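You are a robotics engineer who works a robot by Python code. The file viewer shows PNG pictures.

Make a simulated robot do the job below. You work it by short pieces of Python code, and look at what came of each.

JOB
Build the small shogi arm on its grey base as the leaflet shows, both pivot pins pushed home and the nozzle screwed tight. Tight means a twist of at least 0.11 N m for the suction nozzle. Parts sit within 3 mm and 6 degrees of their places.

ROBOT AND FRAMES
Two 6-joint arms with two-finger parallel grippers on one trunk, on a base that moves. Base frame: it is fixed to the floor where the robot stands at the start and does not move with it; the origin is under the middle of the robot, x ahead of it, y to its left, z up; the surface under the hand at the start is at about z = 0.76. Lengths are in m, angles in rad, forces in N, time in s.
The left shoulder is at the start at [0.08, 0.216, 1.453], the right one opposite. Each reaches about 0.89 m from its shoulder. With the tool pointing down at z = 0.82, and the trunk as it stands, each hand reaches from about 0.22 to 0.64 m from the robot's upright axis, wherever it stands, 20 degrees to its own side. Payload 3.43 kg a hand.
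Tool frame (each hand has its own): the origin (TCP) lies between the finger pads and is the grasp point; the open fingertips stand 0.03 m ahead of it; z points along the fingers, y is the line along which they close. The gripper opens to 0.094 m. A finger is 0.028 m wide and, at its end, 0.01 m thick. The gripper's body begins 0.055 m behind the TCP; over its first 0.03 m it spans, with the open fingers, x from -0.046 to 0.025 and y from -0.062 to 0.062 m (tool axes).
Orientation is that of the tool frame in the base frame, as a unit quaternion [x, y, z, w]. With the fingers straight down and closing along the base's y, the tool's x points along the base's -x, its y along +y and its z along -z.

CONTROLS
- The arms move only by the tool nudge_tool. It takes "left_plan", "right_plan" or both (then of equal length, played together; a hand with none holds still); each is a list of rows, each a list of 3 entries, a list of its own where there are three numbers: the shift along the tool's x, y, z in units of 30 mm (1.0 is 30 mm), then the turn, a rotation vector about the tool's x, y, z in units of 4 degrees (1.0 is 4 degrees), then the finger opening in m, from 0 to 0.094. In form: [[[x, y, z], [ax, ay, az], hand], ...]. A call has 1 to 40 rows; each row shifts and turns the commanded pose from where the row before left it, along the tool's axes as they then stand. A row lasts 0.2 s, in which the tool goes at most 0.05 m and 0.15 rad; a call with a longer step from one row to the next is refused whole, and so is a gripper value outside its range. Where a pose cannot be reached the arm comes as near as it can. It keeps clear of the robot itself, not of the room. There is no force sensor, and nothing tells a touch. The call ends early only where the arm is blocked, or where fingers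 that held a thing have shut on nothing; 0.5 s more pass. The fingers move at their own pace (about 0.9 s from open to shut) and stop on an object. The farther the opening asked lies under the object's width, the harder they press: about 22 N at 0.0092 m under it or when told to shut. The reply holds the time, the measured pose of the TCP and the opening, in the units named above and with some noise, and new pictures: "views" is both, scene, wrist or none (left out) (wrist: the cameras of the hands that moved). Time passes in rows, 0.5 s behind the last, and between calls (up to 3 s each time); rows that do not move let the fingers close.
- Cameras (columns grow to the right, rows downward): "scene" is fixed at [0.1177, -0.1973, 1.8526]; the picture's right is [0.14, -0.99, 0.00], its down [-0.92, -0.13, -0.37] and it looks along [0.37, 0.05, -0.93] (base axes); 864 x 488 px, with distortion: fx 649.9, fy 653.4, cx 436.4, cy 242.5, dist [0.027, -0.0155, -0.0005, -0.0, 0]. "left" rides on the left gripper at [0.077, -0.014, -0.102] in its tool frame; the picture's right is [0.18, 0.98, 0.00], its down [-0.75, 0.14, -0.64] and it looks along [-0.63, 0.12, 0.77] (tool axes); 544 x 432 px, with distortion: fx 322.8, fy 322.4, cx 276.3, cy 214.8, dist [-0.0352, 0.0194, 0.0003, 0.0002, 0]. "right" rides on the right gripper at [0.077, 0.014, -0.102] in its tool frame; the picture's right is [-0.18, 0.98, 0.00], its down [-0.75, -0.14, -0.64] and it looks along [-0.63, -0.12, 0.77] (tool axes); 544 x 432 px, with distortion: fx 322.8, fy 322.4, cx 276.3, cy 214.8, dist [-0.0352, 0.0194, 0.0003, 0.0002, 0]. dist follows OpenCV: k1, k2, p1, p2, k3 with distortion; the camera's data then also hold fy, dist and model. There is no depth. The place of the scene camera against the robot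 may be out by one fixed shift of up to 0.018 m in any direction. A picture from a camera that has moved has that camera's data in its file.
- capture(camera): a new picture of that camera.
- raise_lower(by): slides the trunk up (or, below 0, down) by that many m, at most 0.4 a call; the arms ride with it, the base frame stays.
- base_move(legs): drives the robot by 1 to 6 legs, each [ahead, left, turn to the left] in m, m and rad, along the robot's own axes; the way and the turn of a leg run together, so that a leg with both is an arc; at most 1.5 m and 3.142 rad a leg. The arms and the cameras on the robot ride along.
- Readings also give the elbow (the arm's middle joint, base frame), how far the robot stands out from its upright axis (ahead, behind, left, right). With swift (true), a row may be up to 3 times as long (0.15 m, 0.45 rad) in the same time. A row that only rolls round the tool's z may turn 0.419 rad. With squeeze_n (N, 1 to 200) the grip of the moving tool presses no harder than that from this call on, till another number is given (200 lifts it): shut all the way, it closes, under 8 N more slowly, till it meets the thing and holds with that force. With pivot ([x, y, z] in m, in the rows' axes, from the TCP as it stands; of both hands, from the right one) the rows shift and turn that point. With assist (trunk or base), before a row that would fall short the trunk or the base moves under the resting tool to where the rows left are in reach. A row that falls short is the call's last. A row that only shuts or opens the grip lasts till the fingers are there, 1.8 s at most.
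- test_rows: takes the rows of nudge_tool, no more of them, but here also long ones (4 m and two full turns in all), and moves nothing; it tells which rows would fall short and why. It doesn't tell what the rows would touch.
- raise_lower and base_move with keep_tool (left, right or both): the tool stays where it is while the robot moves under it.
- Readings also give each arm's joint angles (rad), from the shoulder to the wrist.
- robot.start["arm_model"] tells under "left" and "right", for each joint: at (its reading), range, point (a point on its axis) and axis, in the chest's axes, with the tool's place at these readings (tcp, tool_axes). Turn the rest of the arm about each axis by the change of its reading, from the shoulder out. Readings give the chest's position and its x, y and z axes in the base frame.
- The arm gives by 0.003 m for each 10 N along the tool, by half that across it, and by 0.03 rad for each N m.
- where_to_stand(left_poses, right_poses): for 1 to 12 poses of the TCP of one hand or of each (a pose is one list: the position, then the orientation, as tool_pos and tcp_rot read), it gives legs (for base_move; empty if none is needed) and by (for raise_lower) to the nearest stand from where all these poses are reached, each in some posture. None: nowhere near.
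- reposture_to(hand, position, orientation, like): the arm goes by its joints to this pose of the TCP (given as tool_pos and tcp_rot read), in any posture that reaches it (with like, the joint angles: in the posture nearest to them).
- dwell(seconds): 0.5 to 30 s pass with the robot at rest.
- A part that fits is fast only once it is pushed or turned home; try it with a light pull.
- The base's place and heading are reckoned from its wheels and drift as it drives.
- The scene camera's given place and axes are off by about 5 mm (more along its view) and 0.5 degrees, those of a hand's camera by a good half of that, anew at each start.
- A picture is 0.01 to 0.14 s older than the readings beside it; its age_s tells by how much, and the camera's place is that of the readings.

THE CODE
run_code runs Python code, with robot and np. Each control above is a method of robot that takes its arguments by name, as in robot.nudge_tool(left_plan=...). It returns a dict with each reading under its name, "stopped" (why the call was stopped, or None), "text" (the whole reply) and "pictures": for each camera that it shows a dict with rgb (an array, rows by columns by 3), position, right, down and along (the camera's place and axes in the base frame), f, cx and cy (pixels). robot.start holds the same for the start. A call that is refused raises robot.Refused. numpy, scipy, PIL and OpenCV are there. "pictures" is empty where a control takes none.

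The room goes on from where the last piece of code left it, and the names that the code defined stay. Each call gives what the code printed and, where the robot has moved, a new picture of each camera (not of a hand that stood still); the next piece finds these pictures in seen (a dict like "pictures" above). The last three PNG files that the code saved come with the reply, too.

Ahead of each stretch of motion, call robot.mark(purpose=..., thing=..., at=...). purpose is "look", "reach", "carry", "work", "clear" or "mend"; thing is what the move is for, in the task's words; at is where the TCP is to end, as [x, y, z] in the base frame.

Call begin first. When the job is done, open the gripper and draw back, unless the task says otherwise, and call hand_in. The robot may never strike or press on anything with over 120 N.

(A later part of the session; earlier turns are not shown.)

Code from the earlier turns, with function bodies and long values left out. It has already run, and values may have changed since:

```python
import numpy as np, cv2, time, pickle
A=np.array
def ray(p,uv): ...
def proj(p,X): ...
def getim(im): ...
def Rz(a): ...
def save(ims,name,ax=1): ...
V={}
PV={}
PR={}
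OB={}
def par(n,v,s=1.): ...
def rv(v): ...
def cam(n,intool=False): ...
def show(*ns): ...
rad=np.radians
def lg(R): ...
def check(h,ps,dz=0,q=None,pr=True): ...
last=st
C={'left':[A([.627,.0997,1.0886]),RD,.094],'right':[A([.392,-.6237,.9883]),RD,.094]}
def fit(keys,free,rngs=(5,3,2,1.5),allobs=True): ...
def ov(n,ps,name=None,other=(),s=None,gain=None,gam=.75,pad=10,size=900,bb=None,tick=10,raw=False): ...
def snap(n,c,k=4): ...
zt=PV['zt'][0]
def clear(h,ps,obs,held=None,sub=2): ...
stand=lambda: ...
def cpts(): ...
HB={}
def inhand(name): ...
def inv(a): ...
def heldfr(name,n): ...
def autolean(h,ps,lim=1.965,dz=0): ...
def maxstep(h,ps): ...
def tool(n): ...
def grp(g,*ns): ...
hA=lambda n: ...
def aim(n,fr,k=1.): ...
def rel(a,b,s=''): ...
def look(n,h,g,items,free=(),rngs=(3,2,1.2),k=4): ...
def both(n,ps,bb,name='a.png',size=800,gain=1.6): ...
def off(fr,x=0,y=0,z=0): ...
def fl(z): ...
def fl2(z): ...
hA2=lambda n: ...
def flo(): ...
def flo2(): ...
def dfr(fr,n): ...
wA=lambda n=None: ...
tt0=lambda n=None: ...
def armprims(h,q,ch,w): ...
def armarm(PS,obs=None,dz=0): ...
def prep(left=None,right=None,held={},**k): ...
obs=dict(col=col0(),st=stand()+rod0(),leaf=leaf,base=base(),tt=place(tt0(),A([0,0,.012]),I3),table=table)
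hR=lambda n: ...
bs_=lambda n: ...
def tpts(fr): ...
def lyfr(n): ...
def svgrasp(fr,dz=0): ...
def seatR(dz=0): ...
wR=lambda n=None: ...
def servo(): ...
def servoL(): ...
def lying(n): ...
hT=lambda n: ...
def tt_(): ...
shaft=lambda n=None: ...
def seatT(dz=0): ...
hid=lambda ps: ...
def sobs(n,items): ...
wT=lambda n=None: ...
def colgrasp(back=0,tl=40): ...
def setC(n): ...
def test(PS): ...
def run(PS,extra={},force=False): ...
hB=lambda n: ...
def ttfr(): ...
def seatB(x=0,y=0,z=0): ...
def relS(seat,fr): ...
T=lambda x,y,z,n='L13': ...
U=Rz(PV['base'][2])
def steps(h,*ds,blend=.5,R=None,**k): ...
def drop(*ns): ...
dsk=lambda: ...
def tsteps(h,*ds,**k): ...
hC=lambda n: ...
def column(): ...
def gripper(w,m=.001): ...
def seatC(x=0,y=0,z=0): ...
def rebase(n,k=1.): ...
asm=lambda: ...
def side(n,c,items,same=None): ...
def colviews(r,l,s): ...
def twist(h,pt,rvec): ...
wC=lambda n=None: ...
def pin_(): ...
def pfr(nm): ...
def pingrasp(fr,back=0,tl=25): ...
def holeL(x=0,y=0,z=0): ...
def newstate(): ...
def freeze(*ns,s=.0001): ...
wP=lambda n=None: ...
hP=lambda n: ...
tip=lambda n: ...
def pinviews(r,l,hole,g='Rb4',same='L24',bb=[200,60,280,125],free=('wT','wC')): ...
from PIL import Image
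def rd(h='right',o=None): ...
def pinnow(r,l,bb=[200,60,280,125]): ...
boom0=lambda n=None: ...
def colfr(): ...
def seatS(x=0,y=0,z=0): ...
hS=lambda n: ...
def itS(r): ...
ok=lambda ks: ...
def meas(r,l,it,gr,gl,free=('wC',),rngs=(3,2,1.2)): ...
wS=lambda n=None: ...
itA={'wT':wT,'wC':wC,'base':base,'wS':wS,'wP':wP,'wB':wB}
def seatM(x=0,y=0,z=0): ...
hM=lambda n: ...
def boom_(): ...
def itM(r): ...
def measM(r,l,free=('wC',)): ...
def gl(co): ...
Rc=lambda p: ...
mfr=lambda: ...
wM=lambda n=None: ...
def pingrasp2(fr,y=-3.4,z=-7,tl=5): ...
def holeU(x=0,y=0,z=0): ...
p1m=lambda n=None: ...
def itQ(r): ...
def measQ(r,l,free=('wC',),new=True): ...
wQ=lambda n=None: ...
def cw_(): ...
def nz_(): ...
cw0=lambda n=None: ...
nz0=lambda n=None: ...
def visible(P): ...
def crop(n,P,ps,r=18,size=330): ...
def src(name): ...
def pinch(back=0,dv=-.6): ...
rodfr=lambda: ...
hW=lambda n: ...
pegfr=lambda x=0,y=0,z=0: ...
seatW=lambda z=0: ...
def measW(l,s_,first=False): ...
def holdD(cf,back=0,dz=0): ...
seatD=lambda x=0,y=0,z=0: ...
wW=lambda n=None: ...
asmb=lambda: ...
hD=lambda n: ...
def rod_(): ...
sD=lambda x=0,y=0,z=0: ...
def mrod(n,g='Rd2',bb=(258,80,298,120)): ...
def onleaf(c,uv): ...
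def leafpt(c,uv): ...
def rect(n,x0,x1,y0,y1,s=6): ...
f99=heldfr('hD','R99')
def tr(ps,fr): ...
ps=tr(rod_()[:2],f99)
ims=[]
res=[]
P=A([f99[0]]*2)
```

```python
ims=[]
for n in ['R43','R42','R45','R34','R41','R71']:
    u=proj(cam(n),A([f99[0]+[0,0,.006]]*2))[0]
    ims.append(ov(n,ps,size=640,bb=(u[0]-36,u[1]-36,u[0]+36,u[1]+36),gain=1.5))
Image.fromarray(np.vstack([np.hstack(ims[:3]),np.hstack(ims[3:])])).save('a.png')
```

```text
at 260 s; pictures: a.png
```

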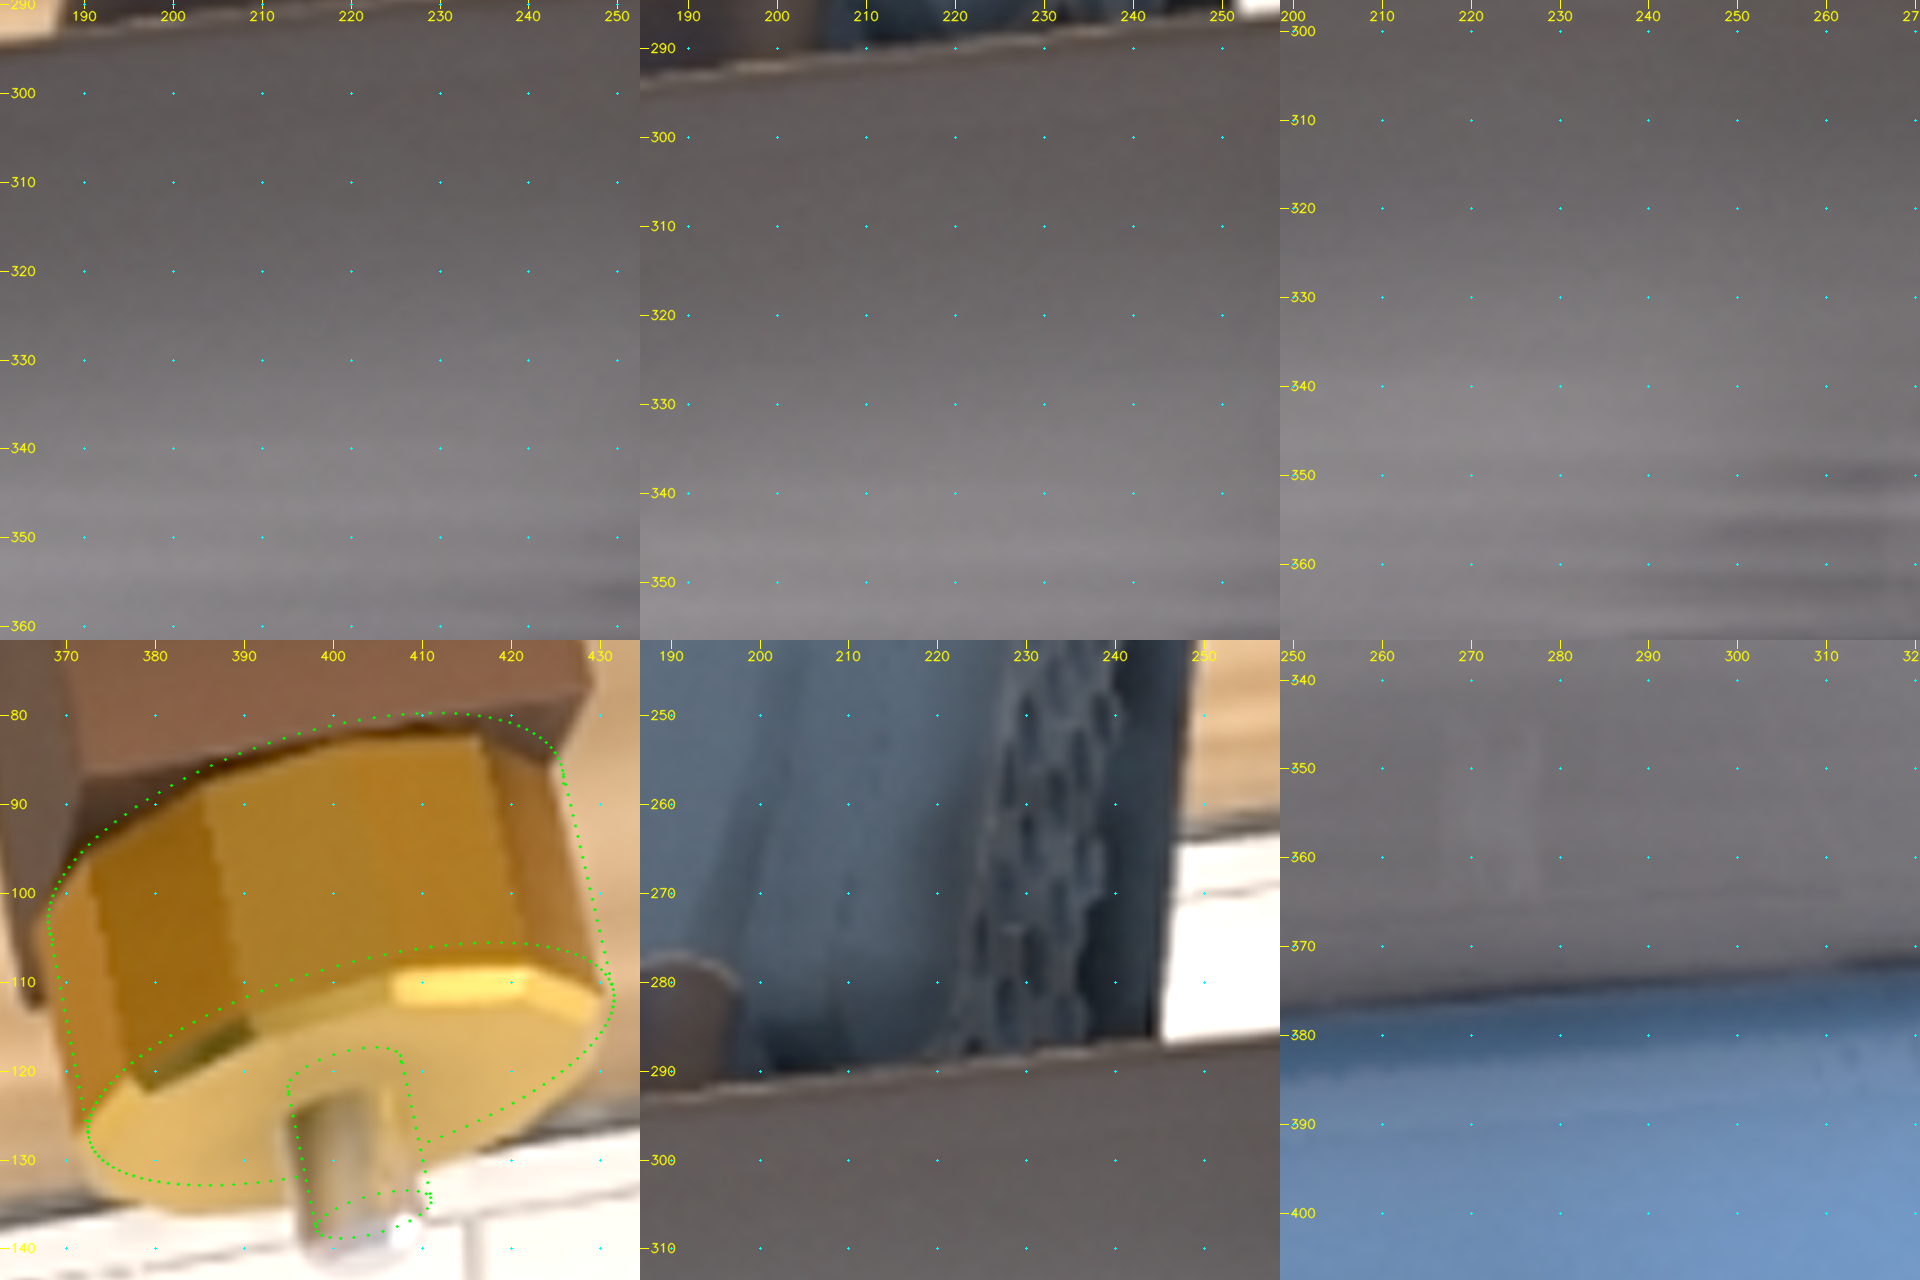

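```python
steps('right',(0,0,3.5,4),(-.5,-.9,0,1.5))
def stat(): print('chest',last['chest position'],last['chest axes'][0],'L',last['left_tool_pos'],'R',last['right_tool_pos'])
stat()
mrod('R108',bb=(225,85,345,205))
```

```text
right cmd [ 0.5469 -0.0699  1.0193] read-cmd [0.6 0.3 3. ] [-3.  -0.3  3.8] fk-cmd [ 1.6 -0.   3.6] [-2.9 -2.   3.5] w 0.0237
chest [0.0016, 0.0003, 1.4726] [1.0, 0.0, -0.0005] L [0.4486, 0.1129, 0.8158] R [0.5475, -0.0696, 1.0223]
rms 0.41 n 1265 N 6
d_R108 [-0.3 -0.5 -0.  -1.3 -0.6  0.3] +- [0.1 0.  0.1 0.3 0.3 0.4]
collar mm [-0.75 -0.8   6.26] deg [-0.56  0.03  0.18]
cup mm [ -0.79  -1.41 -55.74] deg [-0.56  0.03  0.18]
at 260 s; pictures: scene, a.png
```

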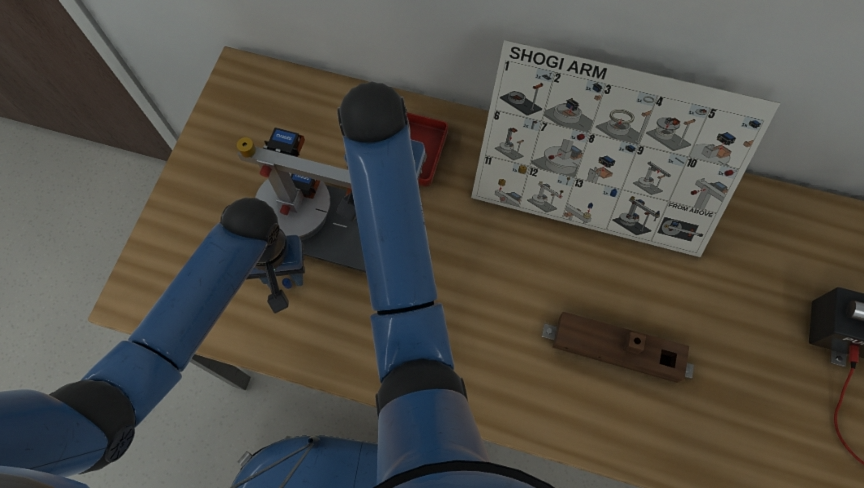

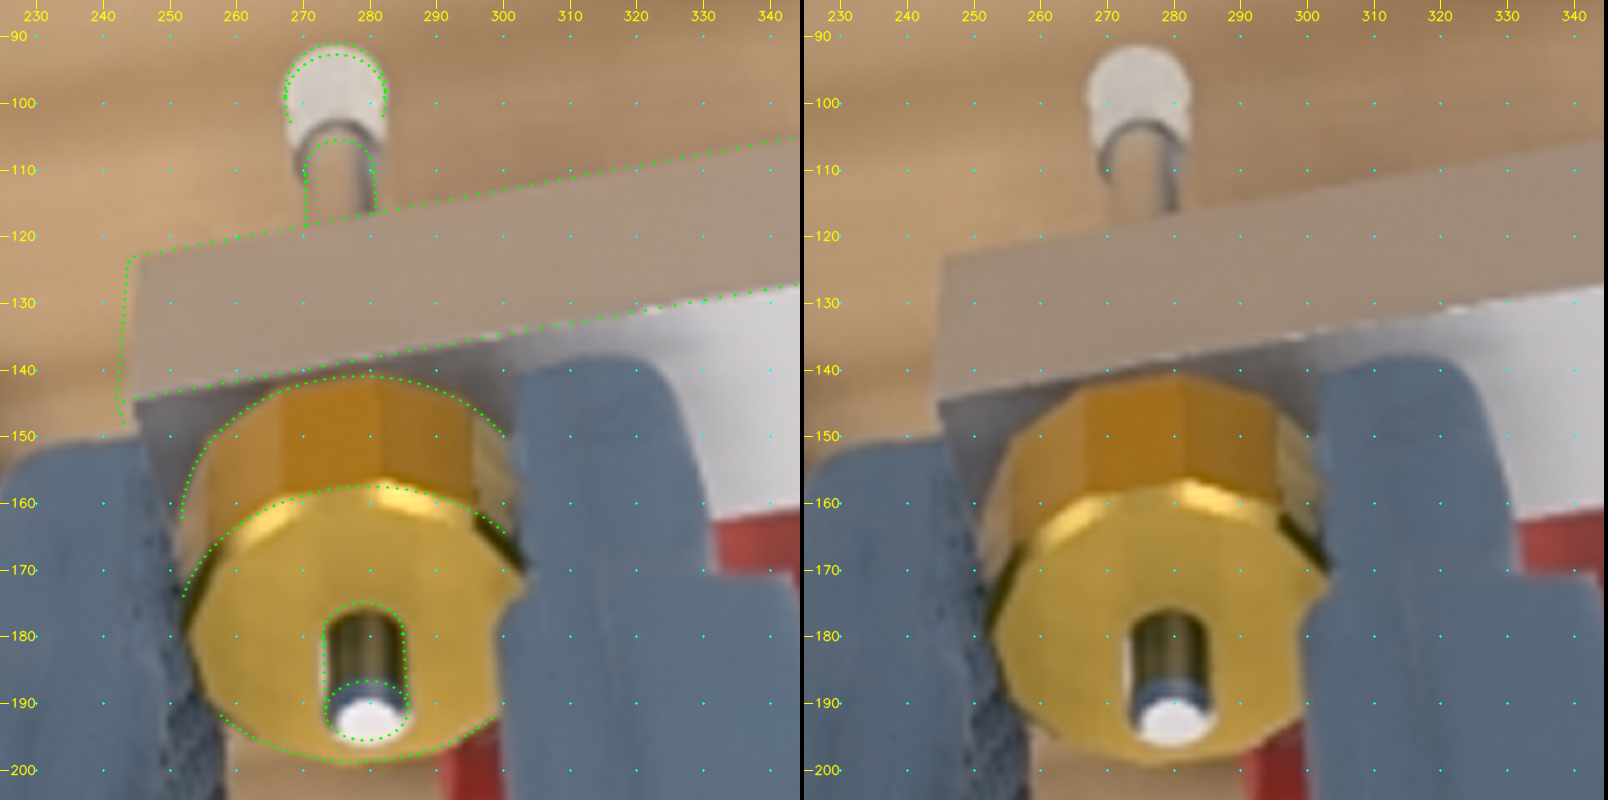

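```python
save([rect(n,-268,-255,73,93,36) for n in ['R21','R20','R100']]+[rect('R21',-273,-260,45,65,36)],'a.png',1)
print([ (k,np.round(leafpt(cam(k),(272,100)),3)) for k in ['R19','R20','R21','R22','R23','R24'] if k in V])
```

```text
[('R19', array([-0.691, -0.21 , -0.   ])), ('R20', array([-0.371, -0.018,  0.   ])), ('R21', array([-0.357, -0.066,  0.   ])), ('R22', array([-0.389,  0.044, -0.   ])), ('R23', array([-0.384, -0.302, -0.   ])), ('R24', array([-0.386, -0.303,  0.   ]))]
at 260 s; pictures: a.png
```

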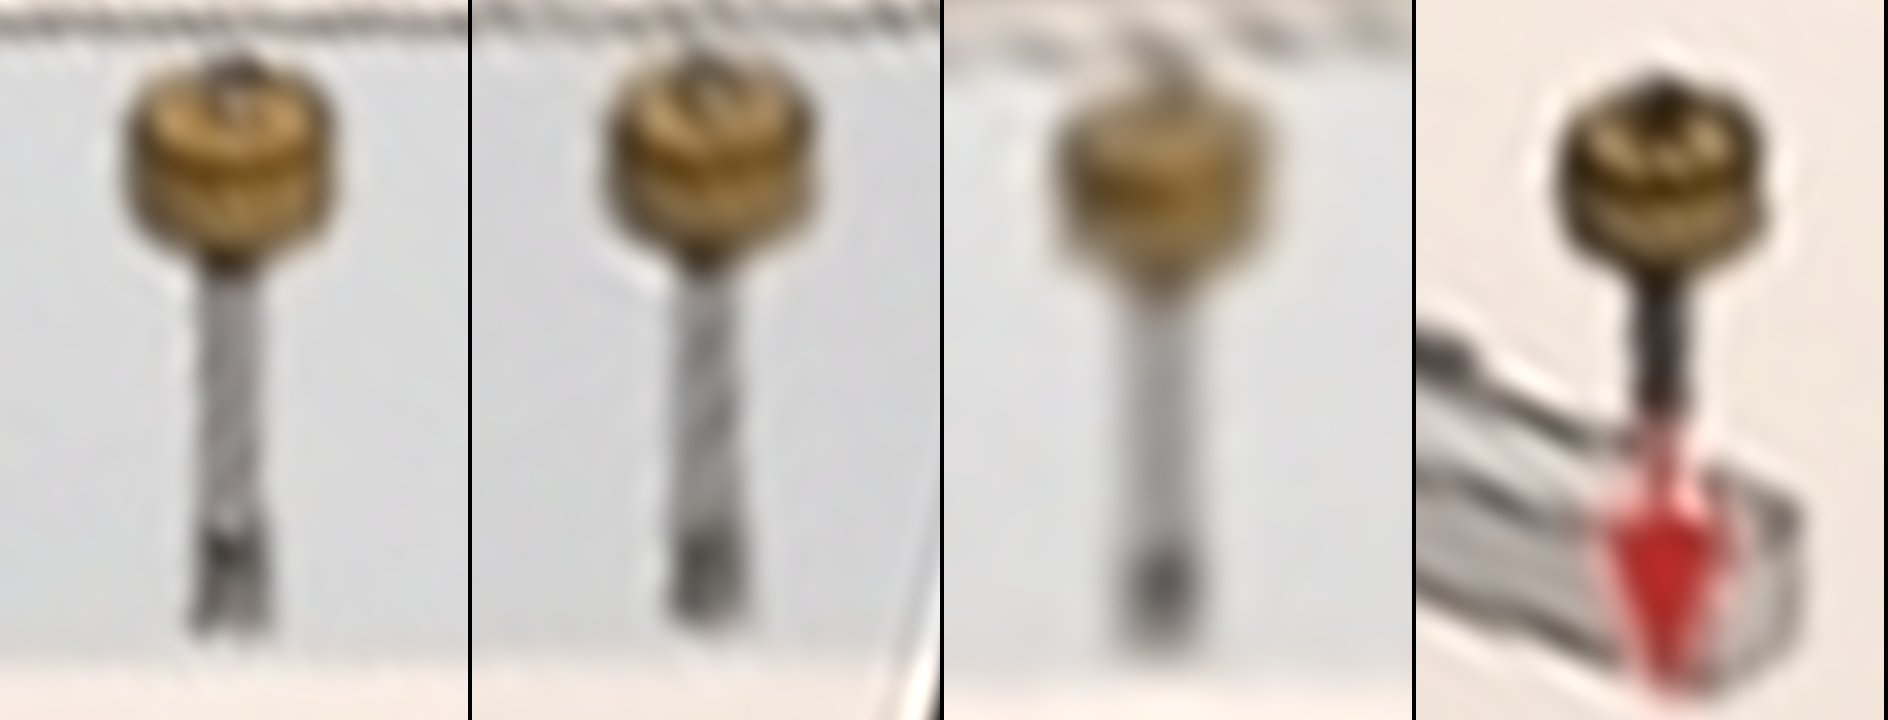

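```python
from scipy.optimize import least_squares
from scipy.ndimage import gaussian_filter1d
def epts(n,uv,Nn,rng=2.):
    im=getim(V[n]['pic']);d=np.arange(-rng,rng+.01,.1);T=np.c_[Nn[:,1],-Nn[:,0]];pf=0
    for a in(-.7,0,.7):
        q=(uv[:,None]+a*T[:,None]+d[None,:,None]*Nn[:,None]).astype(np.float32);pf=pf+cv2.remap(im,q[...,0],q[...,1],cv2.INTER_CUBIC)/3
    g=np.linalg.norm(gaussian_filter1d(pf,4,axis=1,order=1,mode='nearest'),axis=2)
    return uv+d[g.argmax(1)][:,None]*Nn,g.max(1)*10
def totop(n,uv,dz=0):
    c=cam(n);t,R=seatD(0,0,dz);out=[]
    for q in uv:
        d=np.ravel(ray(c,A(q,float)));o=c['position'];s=((t-o)@R[:,2])/(d@R[:,2]);out.append(R.T@(o+s*d-t)*1e3)
    return A(out)
def lineon(n,p0,p1,k=20,rng=3):
    t,R=seatD();X=t+np.linspace(p0,p1,k)@R.T*1e-3;uv=proj(cam(n),X);T=uv[-1]-uv[0];T/=np.linalg.norm(T);Nn=np.tile([T[1],-T[0]],(k,1))
    q,g=epts(n,uv,Nn,rng);return totop(n,q)
print([ (np.round(p['lo']*1e3,1),np.round(p['hi']*1e3,1),p['hole']) for p in itA['wM']() if p['k']=='b'], np.round(inv(mfr())[0]*1e3+mfr()[1].T@seatD()[0]*1e3,1))
for n in ['R101','R102','R103','R104','R105','R106','R107','R108']:
    e=lineon(n,[14.7,-9,0],[14.7,-7.5 if n>'R106' else 8,0]);s=lineon(n,[12,-10,0],[-12,-10,0],rng=1.5)
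    s2=lineon(n,[-30,-10,0],[-50,-10,0],rng=1.5);s3=lineon(n,[-30,10,0],[-50,10,0],rng=1.5)
    txt='%s end %.2f near %.2f | %.2f %.2f'%(n,np.median(e[:,0]),np.median(s[:,1]),np.median(s2[:,1]),np.median(s3[:,1]))
    if n in('R103','R104','R106'):
        a=np.radians(np.linspace(*{'R103':(-150,5),'R104':(-110,20),'R106':(-195,-40)}[n],30));t,R=seatD()
        X=lambda r:proj(cam(n),t+np.c_[np.cos(a),np.sin(a),0*a]@R.T*r)
        uv=X(.0058);Nn=X(.006)-uv;Nn/=np.linalg.norm(Nn,axis=1)[:,None];q,g=epts(n,uv,Nn,1.2);Q=totop(n,q)
        r=least_squares(lambda p:np.hypot(Q[:,0]-p[0],Q[:,1]-p[1])-p[2],[0,0,5.8],loss='soft_l1',f_scale=.1);txt+=' hole '+str(np.round(r.x,2))+' %.2f'%np.std(r.fun)
    print(txt)
```

```text
[(array([-47.8, -10.1,   0. ]), array([214.9,  10.1,  19.7]), None), (array([-3.8, 10.1,  0. ]), array([ 3.8, 10.1, 13.8]), None)] [199.9   0.   19.7]
R101 end 15.06 near -10.19 | -10.38 9.56
R102 end 15.40 near -10.09 | -10.37 9.75
R103 end 15.18 near -10.18 | -10.42 9.62 hole [ 0.25 -0.14  5.5 ] 0.04
R104 end 15.14 near -10.06 | -10.37 9.79 hole [-0.02  0.02  5.49] 0.04
R105 end 15.12 near -10.06 | -10.37 9.79
R106 end 15.15 near -10.06 | -10.37 9.79 hole [-0.01 -0.01  5.46] 0.04
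R107 end 14.75 near -10.22 | -10.44 9.47
R108 end 14.10 near -10.06 | -10.49 9.47
at 260 s; pictures: none, as the robot has not moved
```

```python
robot.mark(purpose='mend',thing='suction rod',at=[float(x) for x in C['right'][0]+U@A([-.2,-1.3,-3.5])*1e-3])
steps('right',(0,0,1.5,2),(-.1,-1.3,0,1.5))
stat()
mrod('R109',bb=(225,85,345,205))
def boomoff(n):
    e=lineon(n,[14.5,-9,0],[14.5,-7.5,0]);s=lineon(n,[12,-10,0],[-12,-10,0],rng=2.5);s2=lineon(n,[-20,-10,0],[-40,-10,0],rng=2.5)
    print('hole at u %.2f v %.2f (%.2f)'%(np.median(e[:,0])-15.12,np.median(s[:,1])+10.06,np.median(s2[:,1])+10.35))
boomoff('R109')
```

```text
right cmd [ 0.5457 -0.0696  1.0208] read-cmd [-0.1 -0.1  3.1] [-3.  -0.3  3.8] fk-cmd [ 1.1 -0.1  3.1] [-4.8 -1.8  3.4] w 0.0237
chest [0.0013, 0.0004, 1.4727] [1.0, 0.0, -0.0003] L [0.4483, 0.113, 0.8158] R [0.5456, -0.0697, 1.0239]
rms 0.39 n 1294 N 6
d_R109 [-0.1 -0.8  0.6 -1.2  0.5  0.5] +- [0.1 0.  0.1 0.3 0.3 0.4]
collar mm [-0.31 -2.18  8.19] deg [-0.63 -0.04  0.2 ]
cup mm [ -0.27  -2.86 -53.81] deg [-0.63 -0.04  0.2 ]
hole at u -0.17 v -0.06 (-0.21)
at 261 s; pictures: scene, a.png
```

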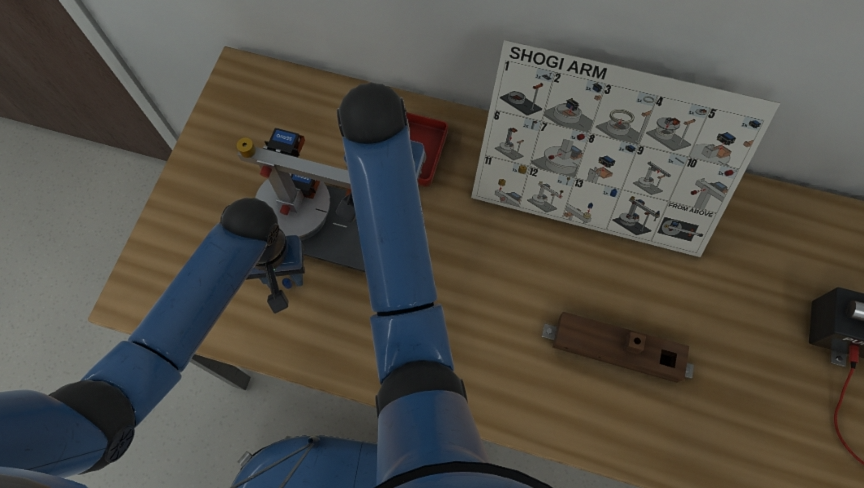

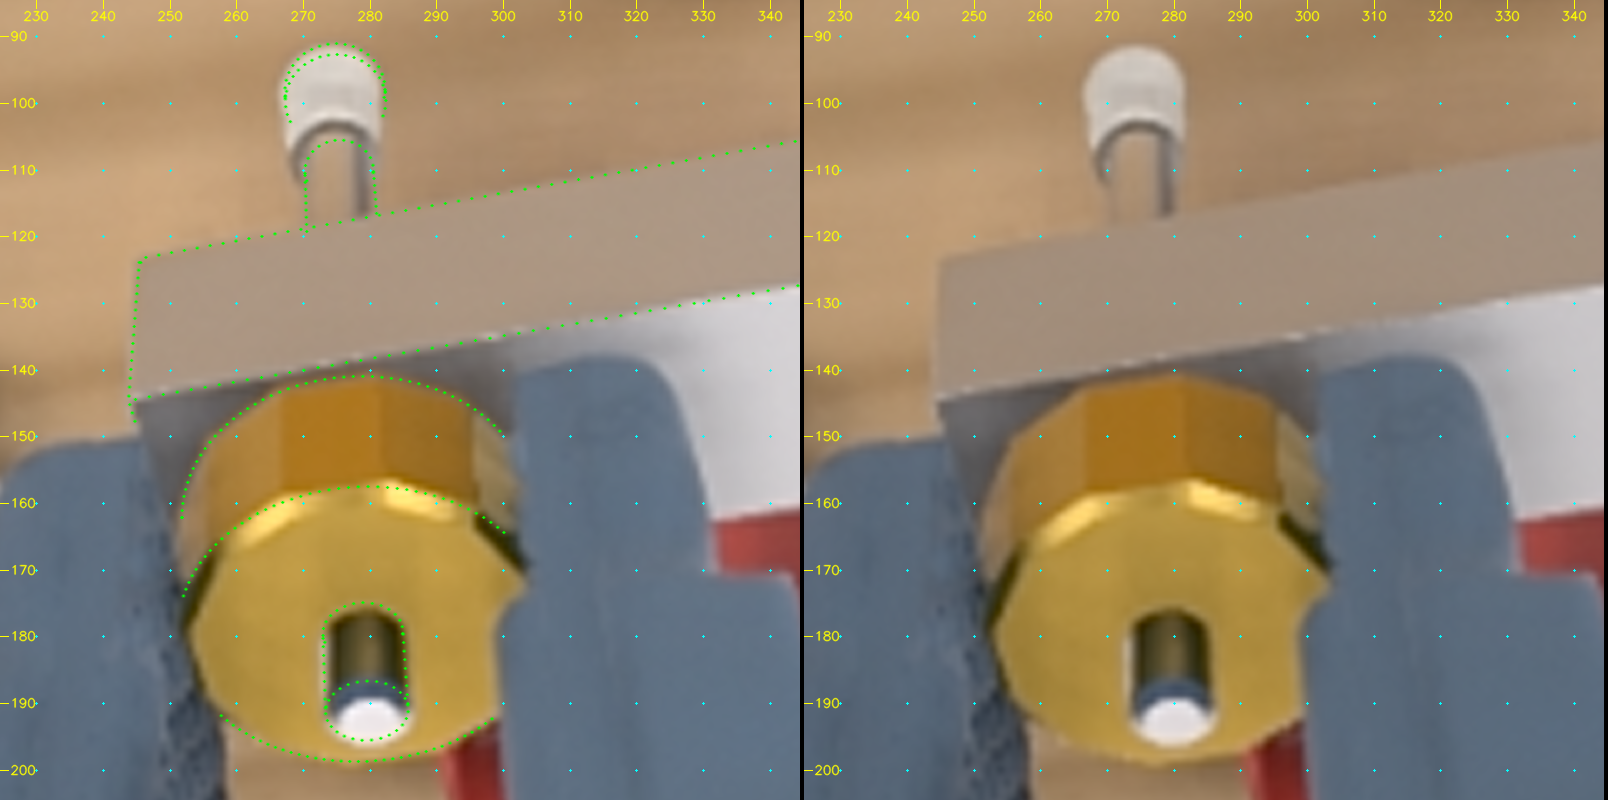

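```python
def pline(n,p0,p1,k=40,rng=2):
    uv=np.linspace(p0,p1,k);T=uv[-1]-uv[0];T=T/np.linalg.norm(T);Nn=np.tile([-T[1],T[0]],(k,1));q,g=epts(n,uv,Nn,rng)
    d=((q-uv)*Nn).sum(1);m=np.median(d);return round(float(np.mean(d[abs(d-m)<.6])),2)
t,R=seatD();P_=lambda *p:proj(cam('R108'),A([t+R@A(p)*1e-3]*2))[0]
Ls={'bot':(P_(10,-10.1,-19.7),P_(-40,-10.1,-19.7)),'near':(P_(10,-10.1,0),P_(-40,-10.1,0)),'far':(P_(-27,9.7,0),P_(-60,9.7,0)),'end':(P_(14.1,-10.1,-18),P_(14.1,-10.1,-2)),
'bot2':(P_(-100,-10.1,-19.7),P_(-135,-10.1,-19.7)),'near2':(P_(-100,-10.1,0),P_(-125,-10.1,0)),'far2':(P_(-100,9.7,0),P_(-130,9.7,0)),'Tbar':(A([390,33.]),A([422,27.])),'Tfar':(A([386,171.]),A([410,167.])),'Tside':(A([388,40.]),A([383.5,90.]))}
for n in ['R107','R108','R109']: print(n,{k:pline(n,*v) for k,v in Ls.items()})
```

```text
R107 {'bot': 0.59, 'near': -0.14, 'far': -0.24, 'end': 0.03, 'bot2': -0.25, 'near2': -1.29, 'far2': -0.77, 'Tbar': -0.88, 'Tfar': -0.45, 'Tside': 0.32}
R108 {'bot': 0.54, 'near': -0.25, 'far': -0.4, 'end': 0.38, 'bot2': -0.43, 'near2': -1.56, 'far2': -1.18, 'Tbar': 0.57, 'Tfar': 0.14, 'Tside': 1.59}
R109 {'bot': 0.63, 'near': -0.27, 'far': -0.39, 'end': 0.61, 'bot2': -0.02, 'near2': -1.36, 'far2': -1.12, 'Tbar': 1.53, 'Tfar': 0.55, 'Tside': 1.58}
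at 261 s; pictures: none, as the robot has not moved
```

```python
print(src('mfr'));print(src('colfr'));show('wM','wC','wT');print(PR['wM'])
sv={k:PV[k].copy() for k in ['wM','wC','wT']}
s0=seatD()
par('bx',np.zeros(6),[.005]*3+[.02]*3)
bm0=itA['wM']()
def bmx():
    d=PV['bx'];Q=s0[1]@rv(d[3:])@s0[1].T;return tr(bm0,(s0[0]+s0[1]@d[:3]-Q@s0[0],Q))
for n in ['R104','R106','R107','R108','R109']:
    it2=dict(itA);it2['wM']=bmx;PV['bx'][:]=0
    sobs(n,it2)
    fit([(n,'base')],['d_'+n],(2,1.2,1.),False)
    fit([(n,'wM')],['bx'],(2,1.2,1.),False)
    show('d_'+n,'bx');rel(s0,heldfr('hD',n),'collar')
    OB.pop((n,'wM'))
```

```text
None
["def colfr(): return dfr(seatC(),'wC')\n"]
wM [ 0.2  0.7 -0.1 18.6 -9.5  8.1] +- [0.]
wC [-0.6 -0.1  0.9 -0.5 12.3  4.1] +- [0.]
wT [ 0.6 -0.1  1.1  1.4 -5.1 -5.7] +- [0.]
(array([ 0.0001,  0.0003, -0.0001,  0.02  , -0.0112,  0.0139]), array([0.0002, 0.0002, 0.0001, 0.004 , 0.003 , 0.01  ]))
rms 0.35 n 209 N 6
rms 0.23 n 521 N 6
d_R104 [ 0.7 -0.4  1.   0.1 -1.3  1.4] +- [0.]
bx [ 0.1  1.9 -2.9 -2.2  5.9  5.3] +- [0.1 0.3 0.5 2.3 5.4 2.8]
collar mm [-1.54  0.07 63.89] deg [ 0.24 -0.16  0.4 ]
rms 0.36 n 231 N 6
rms 0.22 n 506 N 6
d_R106 [ 0.  -0.6  0.8  1.1 -1.4  1.3] +- [0.]
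bx [ 0.1  1.6 -2.4 -2.9  3.1  3.6] +- [0.1 0.3 0.5 2.3 5.5 2.9]
collar mm [ 0.08 -1.21 60.11] deg [ 0.28 -0.16  0.36]
rms 0.31 n 380 N 6
rms 0.25 n 368 N 6
d_R107 [-0.2 -0.4 -0.2 -1.1 -1.1  0.3] +- [0.]
bx [ 0.9  2.6 -3.1  0.6  9.6 -0.5] +- [0.1 0.3 0.5 2.3 5.7 3.8]
collar mm [0.49 0.08 5.5 ] deg [-0.31  0.43  0.17]
rms 0.32 n 399 N 6
rms 0.24 n 367 N 6
d_R108 [-0.2 -0.7  0.1 -0.5 -1.   0. ] +- [0.]
bx [-0.2  1.7 -2.2 -2.  -2.3 -3.4] +- [0.1 0.3 0.5 2.3 5.5 3.7]
collar mm [-0.68 -0.71  6.42] deg [-0.54  0.08  0.16]
rms 0.32 n 394 N 6
rms 0.24 n 382 N 6
d_R109 [-0.3 -0.8  0.1  0.2 -1.5 -0.6] +- [0.]
bx [ 0.3  0.1 -0.9 -0.6 -8.7 -8.9] +- [0.1 0.3 0.5 2.3 5.3 3.6]
collar mm [-0.29 -2.32  7.77] deg [-0.52  0.05  0.15]
at 261 s; pictures: none, as the robot has not moved
```

```python
for p in stand():
    if p['k']=='b': print(np.round(p['lo']*1e3,1),np.round(p['hi']*1e3,1),p['hole'],p['t'])
    else: print(p['r'],p['z0'],p['z1'],p['ri'],p['t'])
print(zt,f99[0])
ims=[ov('R99',stand()+hD('R99'),size=640,bb=(235,105,325,195),gain=1.6),ov('R100',stand()+hD('R100'),size=640,bb=(240,35,315,110),gain=1.6),ov('R34',stand()+ps,size=640,bb=(355,55,445,145),gain=1.6)]
ims2=[ov('R98',stand()+ps,size=640,bb=(235,105,325,195),gain=1.6),ov('R97',stand()+ps,size=640,bb=(230,85,320,175),gain=1.6),ov('R33',stand()+ps,size=640,bb=(335,25,410,100),gain=1.6)]
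Image.fromarray(np.vstack([np.hstack([i[:638,:638] for i in ims]),np.hstack([i[:638,:638] for i in ims2])])).save('a.png')
```

```text
[-209.2  -54.7    0. ] [ 0.   0.  35.8] None [ 0.4289 -0.5667  0.759 ]
[-101.3  -36.6   35.8] [-77.7 -13.   67.6] None [ 0.4289 -0.5667  0.759 ]
0.7611229715875224 [ 0.4168 -0.4743  0.8276]
at 261 s; pictures: a.png
```

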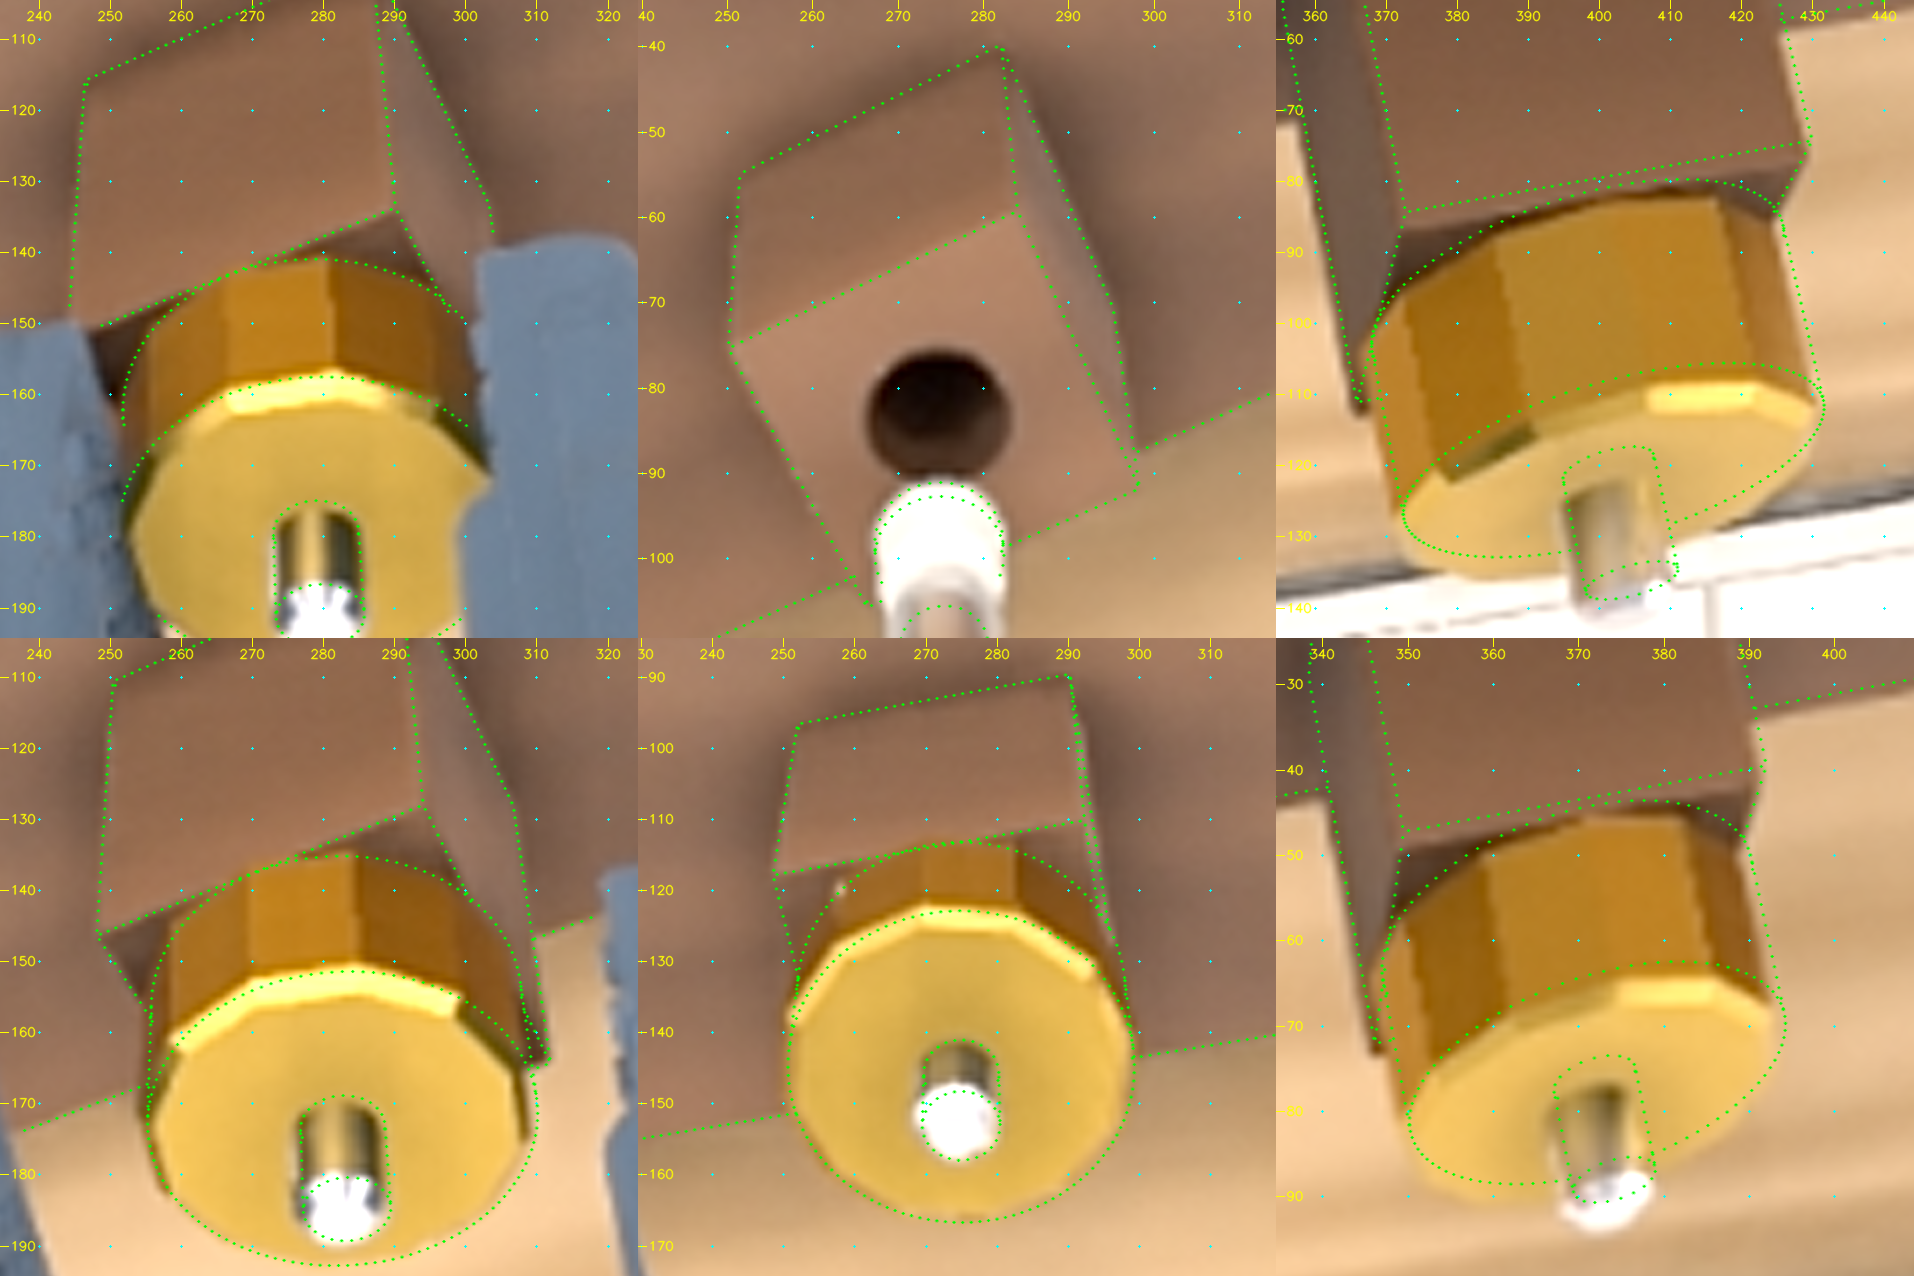

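```python
for n in ['R106','R107','R108','R109']:
    sobs(n,itA);fit([(n,k) for k in itA if (n,k) in OB],['d_'+n],(3,2,1.2),False)
print(np.round(U.T@mfr()[1],4))
T8=tool('R108');axp=T8[1].T@(seatD(-1.0,.1,5)[0]-T8[0]);print('axis pt in tool',axp, inhand('hD')[0])
t0,R0,_=C['right'];p0=t0+R0@axp
R1=rv(U@A([rad(.5),0,0]))@R0;p1=p0+U@A([.2,1.4,-1.5])*1e-3
def screwrows(p,R,axp,a,pitch,step,w=0.,p_from=None,R_from=None):
    N=int(np.ceil(abs(a)/step));out=[]
    for i in range(1,N+1):
        k=min(1,i/2);pp=p if p_from is None else p_from+(p-p_from)*k;RR=R if R_from is None else rv(k*lg(R@R_from.T))@R_from
        th=a*i/N;Ri=Rz(-th)@RR;out.append((pp-A([0,0,pitch*th/2/np.pi])-Ri@axp,Ri,w))
    return out
print(Rz(.1))
for a in (60,90,120):
    PS={'right':screwrows(p1,R1,axp,rad(a),.002,.14,0.,p0,R0)}
    check('right',PS['right']);clear('right',PS['right'],obs);armarm(PS,obs);print(test(PS))
```

```text
rms 0.37 n 1103 N 6
rms 0.42 n 1220 N 6
rms 0.41 n 1267 N 6
rms 0.39 n 1294 N 6
[[ 1.     -0.0065 -0.0023]
 [ 0.0064  0.9998 -0.0195]
 [ 0.0024  0.0195  0.9998]]
axis pt in tool [-0.0003  0.0001  0.0381] [ 0.0005 -0.0001  0.0367]
[[ 0.995  -0.0998  0.    ]
 [ 0.0998  0.995   0.    ]
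 [ 0.      0.      1.    ]]
right 8 rows err 0.0000 margin [1.49 1.48 0.95 2.7  0.12 1.49] end [-0.37  0.4   1.49 -0.16 -1.88  1.51] elbow [ 0.25 -0.15  1.15] minz 1.14 maxdq 0.13
right clear {'fing-boom': (7.5, 7)}
arm-arm 0.059 @3 links-obs 0.052 @0
every row is in reach
right 12 rows err 0.0000 margin [1.49 1.48 0.95 2.7  0.08 0.97] end [-0.37  0.46  1.41 -0.15 -1.93  2.03] elbow [ 0.26 -0.15  1.16] minz 1.14 maxdq 0.13
right clear {'fing-boom': (7.1, 11)}
arm-arm 0.058 @8 links-obs 0.052 @0
every row is in reach
right 15 rows err 0.0000 margin [1.49 1.48 0.95 2.7  0.05 0.46] end [-0.34  0.5   1.34 -0.1  -1.96  2.54] elbow [ 0.28 -0.15  1.17] minz 1.14 maxdq 0.14
right clear {'fing-boom': (6.8, 14)}
arm-arm 0.058 @2 links-obs 0.052 @0
every row is in reach
at 261 s; pictures: scene
```

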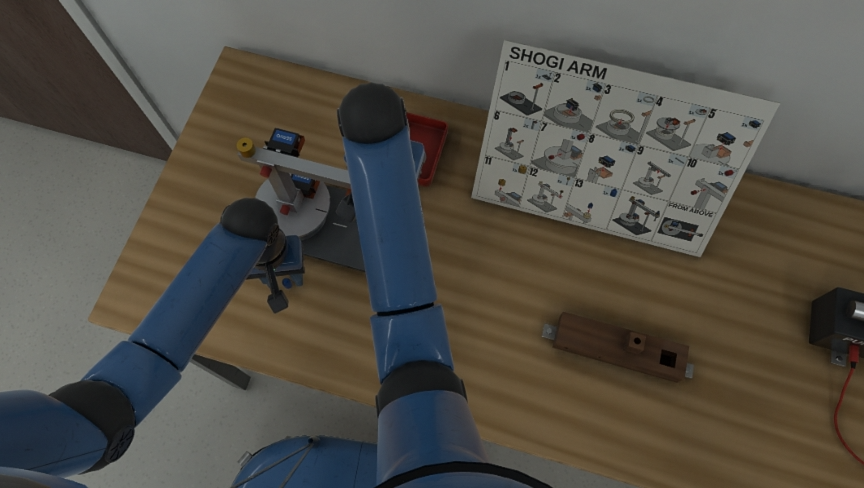

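```python
PS={'right':screwrows(p1,R1,axp,rad(60),.002,.14,0.,p0,R0)}
robot.mark(purpose='work',thing='suction nozzle',at=[float(x) for x in PS['right'][-1][0]])
run(PS,extra={'squeeze_n':8});stat()
n='R110';snap(n,'right',4);grp('Rd2',n)
ps=sum([m() for m in itA.values()],[])+hD(n)
save([ov(n,ps,size=1400,bb=(130,0,544,300))],'a.png')
snap('S36','scene',4)
both('S36',sum([m() for m in itA.values()],[]),(225,115,365,255),'b.png',size=900)
```

```text
right cmd [ 0.55  -0.065  1.019] read-cmd [-0.5  0.3  3.1] [-5.3 -0.   2.8] fk-cmd [1.4 1.  3.8] [-3.9 -0.7  3.6] w 0.0241
chest [0.0012, 0.0005, 1.4727] [1.0, 0.0, -0.0002] L [0.4483, 0.113, 0.8158] R [0.5495, -0.0647, 1.0221]
at 263 s; pictures: scene, right, a.png, b.png
```

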